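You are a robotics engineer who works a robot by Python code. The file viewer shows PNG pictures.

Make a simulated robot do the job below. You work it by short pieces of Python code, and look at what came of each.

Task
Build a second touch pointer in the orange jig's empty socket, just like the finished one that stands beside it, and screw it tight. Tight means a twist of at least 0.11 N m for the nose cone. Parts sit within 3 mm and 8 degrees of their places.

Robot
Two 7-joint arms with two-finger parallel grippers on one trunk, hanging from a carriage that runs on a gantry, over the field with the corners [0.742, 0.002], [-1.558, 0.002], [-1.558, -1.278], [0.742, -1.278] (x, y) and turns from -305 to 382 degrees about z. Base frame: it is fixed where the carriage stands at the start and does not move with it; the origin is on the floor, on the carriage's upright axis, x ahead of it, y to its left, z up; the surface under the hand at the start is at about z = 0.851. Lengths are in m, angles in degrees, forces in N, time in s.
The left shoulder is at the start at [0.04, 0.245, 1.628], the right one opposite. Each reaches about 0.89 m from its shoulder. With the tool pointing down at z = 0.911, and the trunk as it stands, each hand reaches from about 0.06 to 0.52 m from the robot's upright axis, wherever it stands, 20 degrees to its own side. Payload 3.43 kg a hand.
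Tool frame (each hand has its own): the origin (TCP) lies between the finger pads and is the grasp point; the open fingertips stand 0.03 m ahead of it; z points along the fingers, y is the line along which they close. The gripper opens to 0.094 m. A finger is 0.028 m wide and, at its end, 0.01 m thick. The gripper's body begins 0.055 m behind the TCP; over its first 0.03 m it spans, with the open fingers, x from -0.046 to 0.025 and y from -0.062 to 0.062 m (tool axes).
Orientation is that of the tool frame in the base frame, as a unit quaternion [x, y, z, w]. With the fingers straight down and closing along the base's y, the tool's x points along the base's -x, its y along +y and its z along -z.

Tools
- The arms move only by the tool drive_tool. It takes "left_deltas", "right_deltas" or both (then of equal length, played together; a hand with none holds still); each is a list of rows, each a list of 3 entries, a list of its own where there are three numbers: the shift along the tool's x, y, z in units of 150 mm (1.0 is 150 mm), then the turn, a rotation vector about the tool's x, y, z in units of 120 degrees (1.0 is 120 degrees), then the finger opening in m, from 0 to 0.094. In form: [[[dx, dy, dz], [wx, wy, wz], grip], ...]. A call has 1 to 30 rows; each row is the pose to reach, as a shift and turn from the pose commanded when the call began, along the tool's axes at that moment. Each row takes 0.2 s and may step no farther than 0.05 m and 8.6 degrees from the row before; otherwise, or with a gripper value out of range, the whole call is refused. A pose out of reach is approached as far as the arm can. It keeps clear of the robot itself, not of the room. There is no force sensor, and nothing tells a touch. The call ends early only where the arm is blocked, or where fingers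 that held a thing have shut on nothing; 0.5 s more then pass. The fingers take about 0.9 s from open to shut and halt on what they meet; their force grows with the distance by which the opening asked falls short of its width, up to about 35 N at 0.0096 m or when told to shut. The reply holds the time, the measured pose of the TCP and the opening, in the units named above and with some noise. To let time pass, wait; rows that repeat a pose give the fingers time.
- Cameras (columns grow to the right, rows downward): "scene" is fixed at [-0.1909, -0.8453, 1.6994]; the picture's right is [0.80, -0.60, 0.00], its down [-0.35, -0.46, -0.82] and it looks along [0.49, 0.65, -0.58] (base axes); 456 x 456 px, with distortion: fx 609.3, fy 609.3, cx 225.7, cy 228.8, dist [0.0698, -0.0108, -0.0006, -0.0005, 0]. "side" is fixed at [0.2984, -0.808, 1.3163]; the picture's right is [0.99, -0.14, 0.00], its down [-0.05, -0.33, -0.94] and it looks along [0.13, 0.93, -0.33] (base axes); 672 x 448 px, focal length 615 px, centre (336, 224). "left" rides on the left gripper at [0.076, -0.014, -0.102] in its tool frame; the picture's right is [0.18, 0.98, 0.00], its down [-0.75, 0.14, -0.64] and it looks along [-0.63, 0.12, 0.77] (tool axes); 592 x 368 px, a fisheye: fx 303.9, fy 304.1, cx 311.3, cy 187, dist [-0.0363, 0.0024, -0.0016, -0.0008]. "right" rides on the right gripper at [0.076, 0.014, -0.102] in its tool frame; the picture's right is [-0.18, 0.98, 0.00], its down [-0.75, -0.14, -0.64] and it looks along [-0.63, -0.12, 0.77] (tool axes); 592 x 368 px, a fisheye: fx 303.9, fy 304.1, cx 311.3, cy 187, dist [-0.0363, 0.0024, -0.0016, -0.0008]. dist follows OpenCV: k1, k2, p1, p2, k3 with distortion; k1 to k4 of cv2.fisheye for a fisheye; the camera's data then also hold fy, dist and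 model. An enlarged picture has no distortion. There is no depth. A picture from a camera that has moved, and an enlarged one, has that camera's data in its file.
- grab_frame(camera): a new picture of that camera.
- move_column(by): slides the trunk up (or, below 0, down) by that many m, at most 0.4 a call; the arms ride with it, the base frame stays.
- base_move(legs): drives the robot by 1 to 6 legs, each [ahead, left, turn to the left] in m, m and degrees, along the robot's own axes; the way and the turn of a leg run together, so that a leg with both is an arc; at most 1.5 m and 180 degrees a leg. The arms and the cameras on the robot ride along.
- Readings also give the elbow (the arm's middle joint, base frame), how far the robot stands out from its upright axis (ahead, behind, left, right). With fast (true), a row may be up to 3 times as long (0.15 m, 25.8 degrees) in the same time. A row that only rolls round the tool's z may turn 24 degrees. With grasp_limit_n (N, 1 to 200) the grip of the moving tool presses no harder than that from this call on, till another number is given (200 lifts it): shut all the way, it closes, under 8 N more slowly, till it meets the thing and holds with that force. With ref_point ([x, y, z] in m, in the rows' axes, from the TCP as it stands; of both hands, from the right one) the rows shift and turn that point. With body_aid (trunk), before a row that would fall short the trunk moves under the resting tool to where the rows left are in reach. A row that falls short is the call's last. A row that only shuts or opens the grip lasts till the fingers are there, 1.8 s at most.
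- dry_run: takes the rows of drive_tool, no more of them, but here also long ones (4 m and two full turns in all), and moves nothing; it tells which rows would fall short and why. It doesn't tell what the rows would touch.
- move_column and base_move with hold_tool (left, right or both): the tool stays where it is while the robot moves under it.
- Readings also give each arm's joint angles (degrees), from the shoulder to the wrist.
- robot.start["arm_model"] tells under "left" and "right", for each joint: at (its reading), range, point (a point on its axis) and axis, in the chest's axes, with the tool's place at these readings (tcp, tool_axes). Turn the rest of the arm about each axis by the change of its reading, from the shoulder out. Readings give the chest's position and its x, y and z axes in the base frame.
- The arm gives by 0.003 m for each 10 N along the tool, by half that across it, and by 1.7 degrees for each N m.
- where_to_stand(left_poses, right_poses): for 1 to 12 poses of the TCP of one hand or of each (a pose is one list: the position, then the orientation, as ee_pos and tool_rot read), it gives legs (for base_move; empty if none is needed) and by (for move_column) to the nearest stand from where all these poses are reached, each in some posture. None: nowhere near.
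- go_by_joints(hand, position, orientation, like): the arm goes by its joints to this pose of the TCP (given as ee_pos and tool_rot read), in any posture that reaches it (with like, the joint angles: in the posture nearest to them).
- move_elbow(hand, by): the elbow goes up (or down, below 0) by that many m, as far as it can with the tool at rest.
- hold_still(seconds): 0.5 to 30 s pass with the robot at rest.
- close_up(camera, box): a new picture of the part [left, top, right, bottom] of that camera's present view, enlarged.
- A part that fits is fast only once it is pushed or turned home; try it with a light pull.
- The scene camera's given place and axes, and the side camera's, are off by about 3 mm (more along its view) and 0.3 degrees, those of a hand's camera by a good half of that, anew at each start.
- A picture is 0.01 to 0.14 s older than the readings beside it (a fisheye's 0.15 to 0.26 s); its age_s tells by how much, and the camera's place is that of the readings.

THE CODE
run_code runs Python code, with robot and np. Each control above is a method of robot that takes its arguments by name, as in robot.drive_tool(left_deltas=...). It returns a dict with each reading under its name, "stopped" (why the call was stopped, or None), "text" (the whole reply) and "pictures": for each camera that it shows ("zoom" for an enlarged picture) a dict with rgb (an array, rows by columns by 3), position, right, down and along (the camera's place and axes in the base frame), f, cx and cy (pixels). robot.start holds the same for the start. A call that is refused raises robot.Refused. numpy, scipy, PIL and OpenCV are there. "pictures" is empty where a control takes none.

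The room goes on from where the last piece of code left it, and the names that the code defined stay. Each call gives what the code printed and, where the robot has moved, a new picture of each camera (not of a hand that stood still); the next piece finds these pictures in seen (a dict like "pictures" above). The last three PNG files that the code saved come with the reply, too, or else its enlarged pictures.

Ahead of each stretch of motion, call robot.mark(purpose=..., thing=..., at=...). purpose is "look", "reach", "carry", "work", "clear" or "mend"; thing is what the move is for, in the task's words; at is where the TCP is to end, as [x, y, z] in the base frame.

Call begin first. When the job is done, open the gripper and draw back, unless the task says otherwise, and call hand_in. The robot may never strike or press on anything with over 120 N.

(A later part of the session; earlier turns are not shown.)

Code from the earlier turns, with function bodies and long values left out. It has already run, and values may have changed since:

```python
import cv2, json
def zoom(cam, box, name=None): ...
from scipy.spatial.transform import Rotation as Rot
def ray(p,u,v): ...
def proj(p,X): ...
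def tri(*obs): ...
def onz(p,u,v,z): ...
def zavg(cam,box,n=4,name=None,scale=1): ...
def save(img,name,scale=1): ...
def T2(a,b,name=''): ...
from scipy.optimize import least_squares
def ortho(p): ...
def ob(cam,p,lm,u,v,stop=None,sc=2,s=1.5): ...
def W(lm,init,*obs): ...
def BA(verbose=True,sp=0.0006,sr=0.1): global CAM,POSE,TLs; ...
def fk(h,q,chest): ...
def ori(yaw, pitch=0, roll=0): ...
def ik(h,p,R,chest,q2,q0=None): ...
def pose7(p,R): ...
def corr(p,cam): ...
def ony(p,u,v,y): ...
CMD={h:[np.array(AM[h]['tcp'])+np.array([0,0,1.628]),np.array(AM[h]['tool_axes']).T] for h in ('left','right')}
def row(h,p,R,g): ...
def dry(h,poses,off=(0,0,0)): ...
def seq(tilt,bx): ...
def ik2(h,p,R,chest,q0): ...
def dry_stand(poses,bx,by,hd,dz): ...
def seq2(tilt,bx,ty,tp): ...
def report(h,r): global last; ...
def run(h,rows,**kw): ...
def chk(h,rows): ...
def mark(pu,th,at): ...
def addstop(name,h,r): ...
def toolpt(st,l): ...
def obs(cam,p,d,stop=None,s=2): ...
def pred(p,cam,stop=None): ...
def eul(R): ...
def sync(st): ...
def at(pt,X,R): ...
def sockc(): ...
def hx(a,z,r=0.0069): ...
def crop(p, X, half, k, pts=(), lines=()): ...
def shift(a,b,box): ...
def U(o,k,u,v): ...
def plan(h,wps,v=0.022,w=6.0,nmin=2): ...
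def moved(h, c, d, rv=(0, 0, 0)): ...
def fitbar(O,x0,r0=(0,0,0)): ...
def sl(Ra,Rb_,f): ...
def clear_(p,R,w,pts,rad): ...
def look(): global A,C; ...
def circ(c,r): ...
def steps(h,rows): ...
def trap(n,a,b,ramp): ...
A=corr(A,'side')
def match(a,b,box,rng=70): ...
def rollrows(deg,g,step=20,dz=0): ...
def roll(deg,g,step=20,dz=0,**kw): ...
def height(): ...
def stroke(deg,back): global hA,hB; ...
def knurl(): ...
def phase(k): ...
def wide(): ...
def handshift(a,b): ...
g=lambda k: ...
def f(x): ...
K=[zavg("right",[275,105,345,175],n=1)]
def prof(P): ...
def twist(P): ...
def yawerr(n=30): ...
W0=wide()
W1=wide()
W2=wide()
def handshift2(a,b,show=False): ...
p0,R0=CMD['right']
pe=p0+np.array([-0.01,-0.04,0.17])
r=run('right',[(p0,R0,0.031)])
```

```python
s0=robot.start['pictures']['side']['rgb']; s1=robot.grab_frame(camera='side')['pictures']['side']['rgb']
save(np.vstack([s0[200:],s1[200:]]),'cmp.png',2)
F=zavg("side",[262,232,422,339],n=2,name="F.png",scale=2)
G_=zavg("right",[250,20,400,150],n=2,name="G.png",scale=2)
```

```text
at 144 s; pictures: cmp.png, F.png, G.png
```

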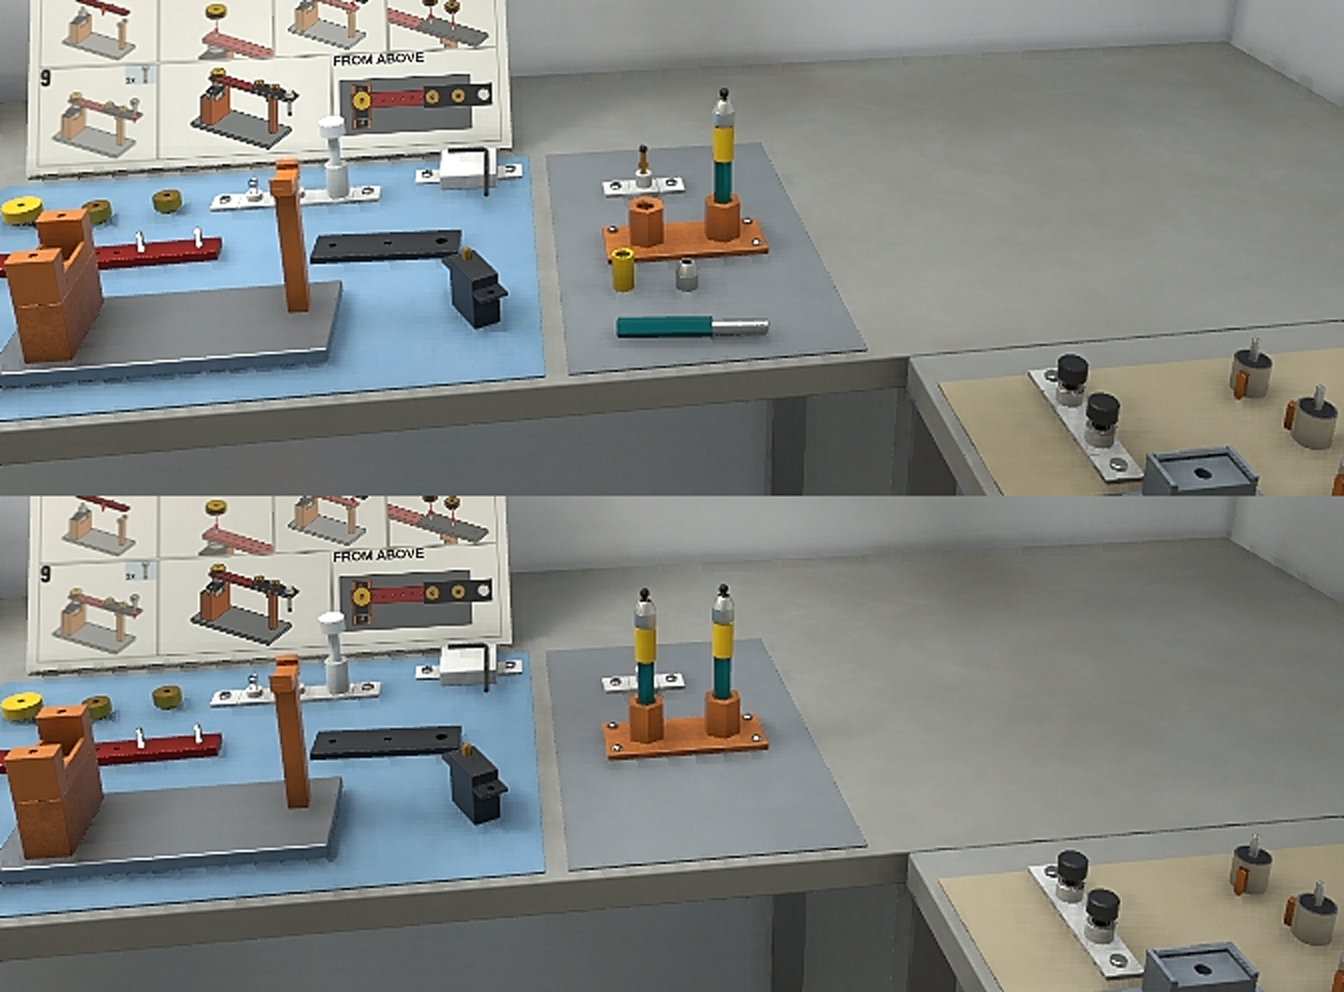

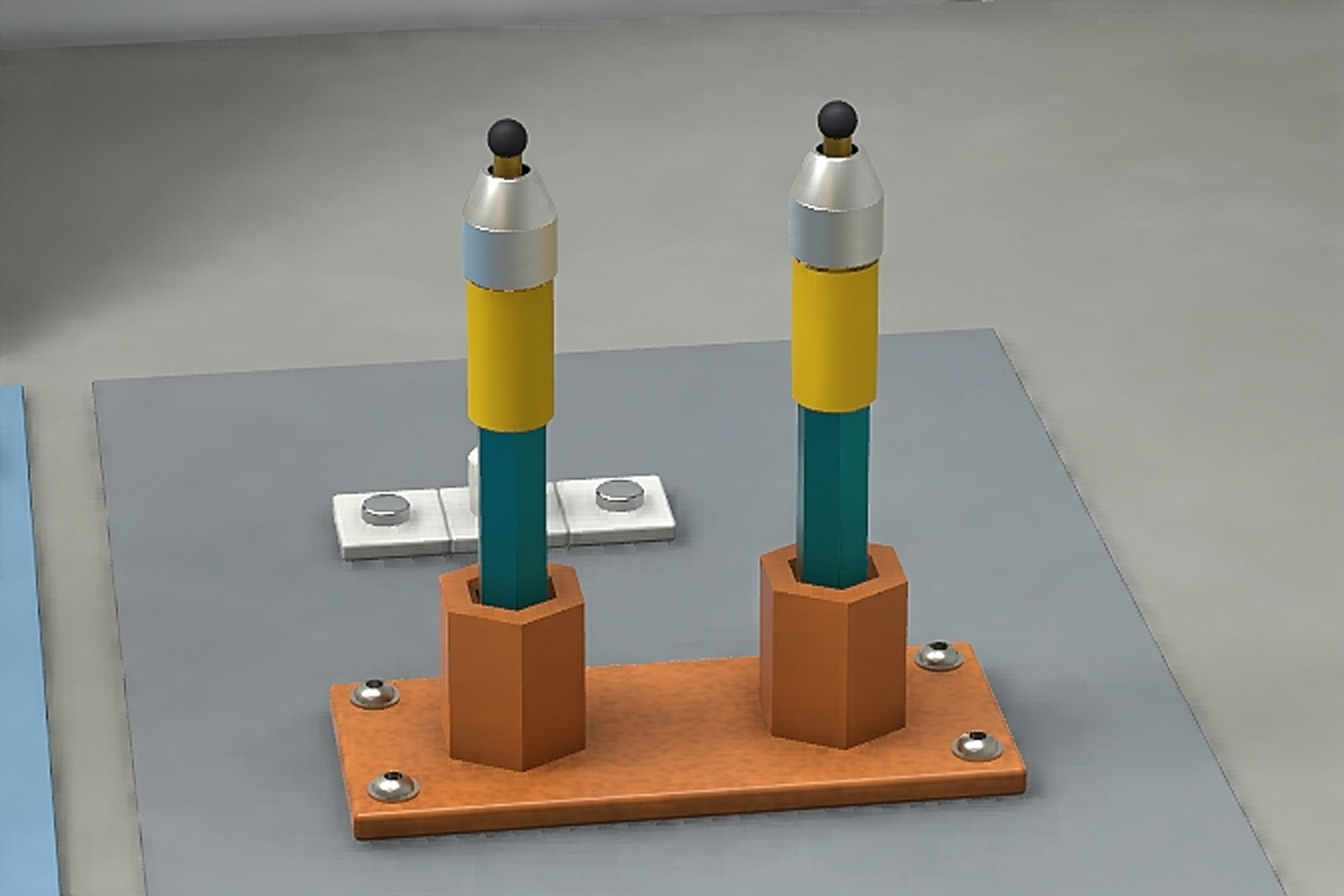

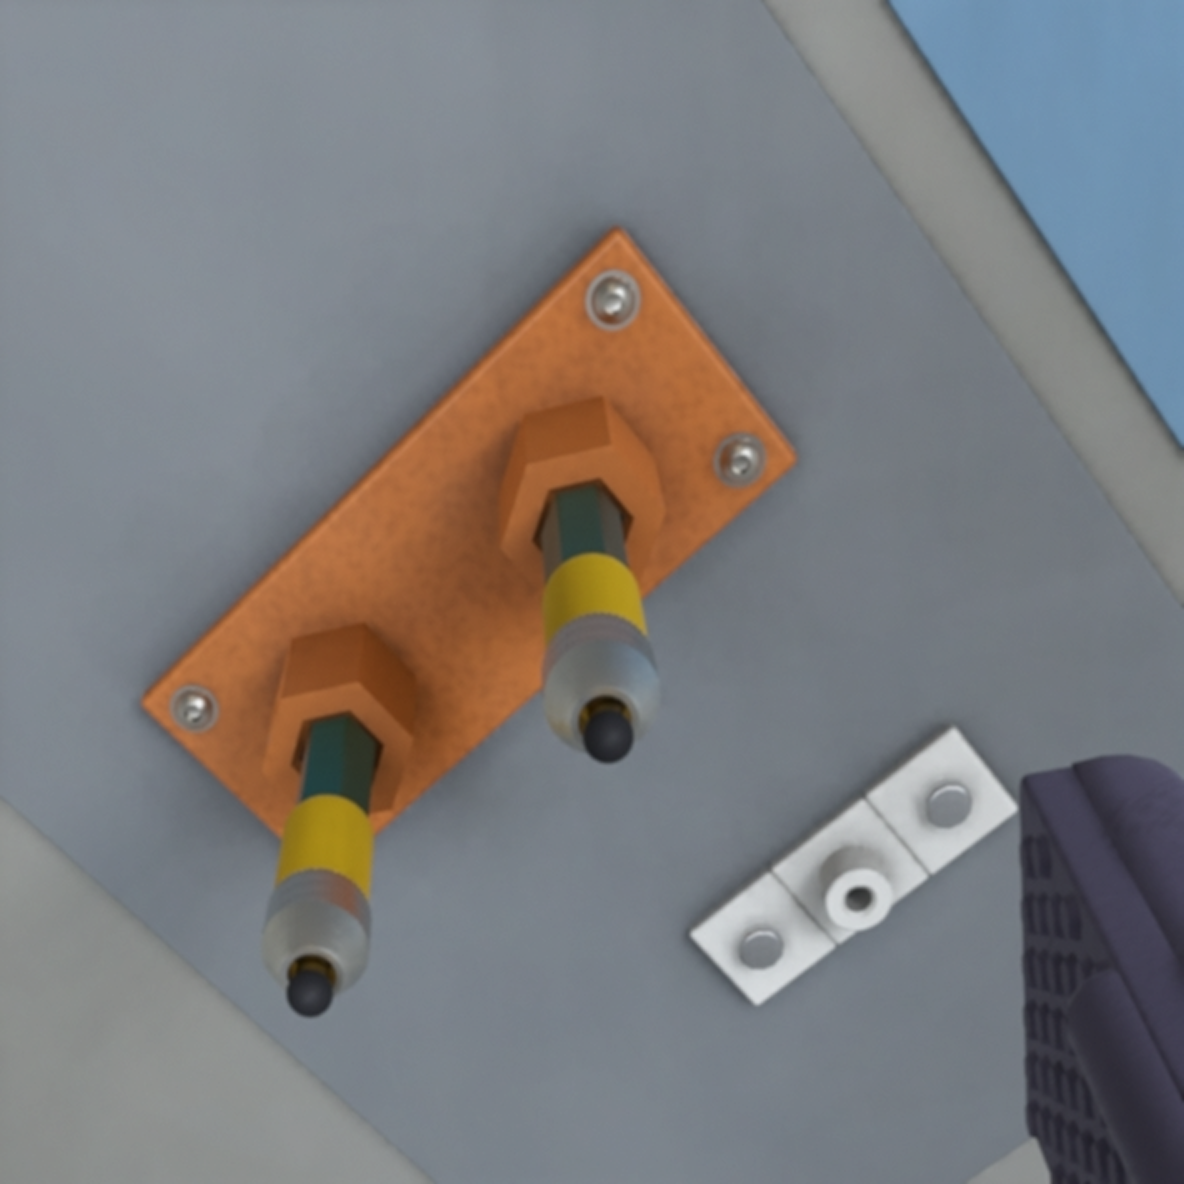

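Request:
hand_in()

```text
Handed in.
```

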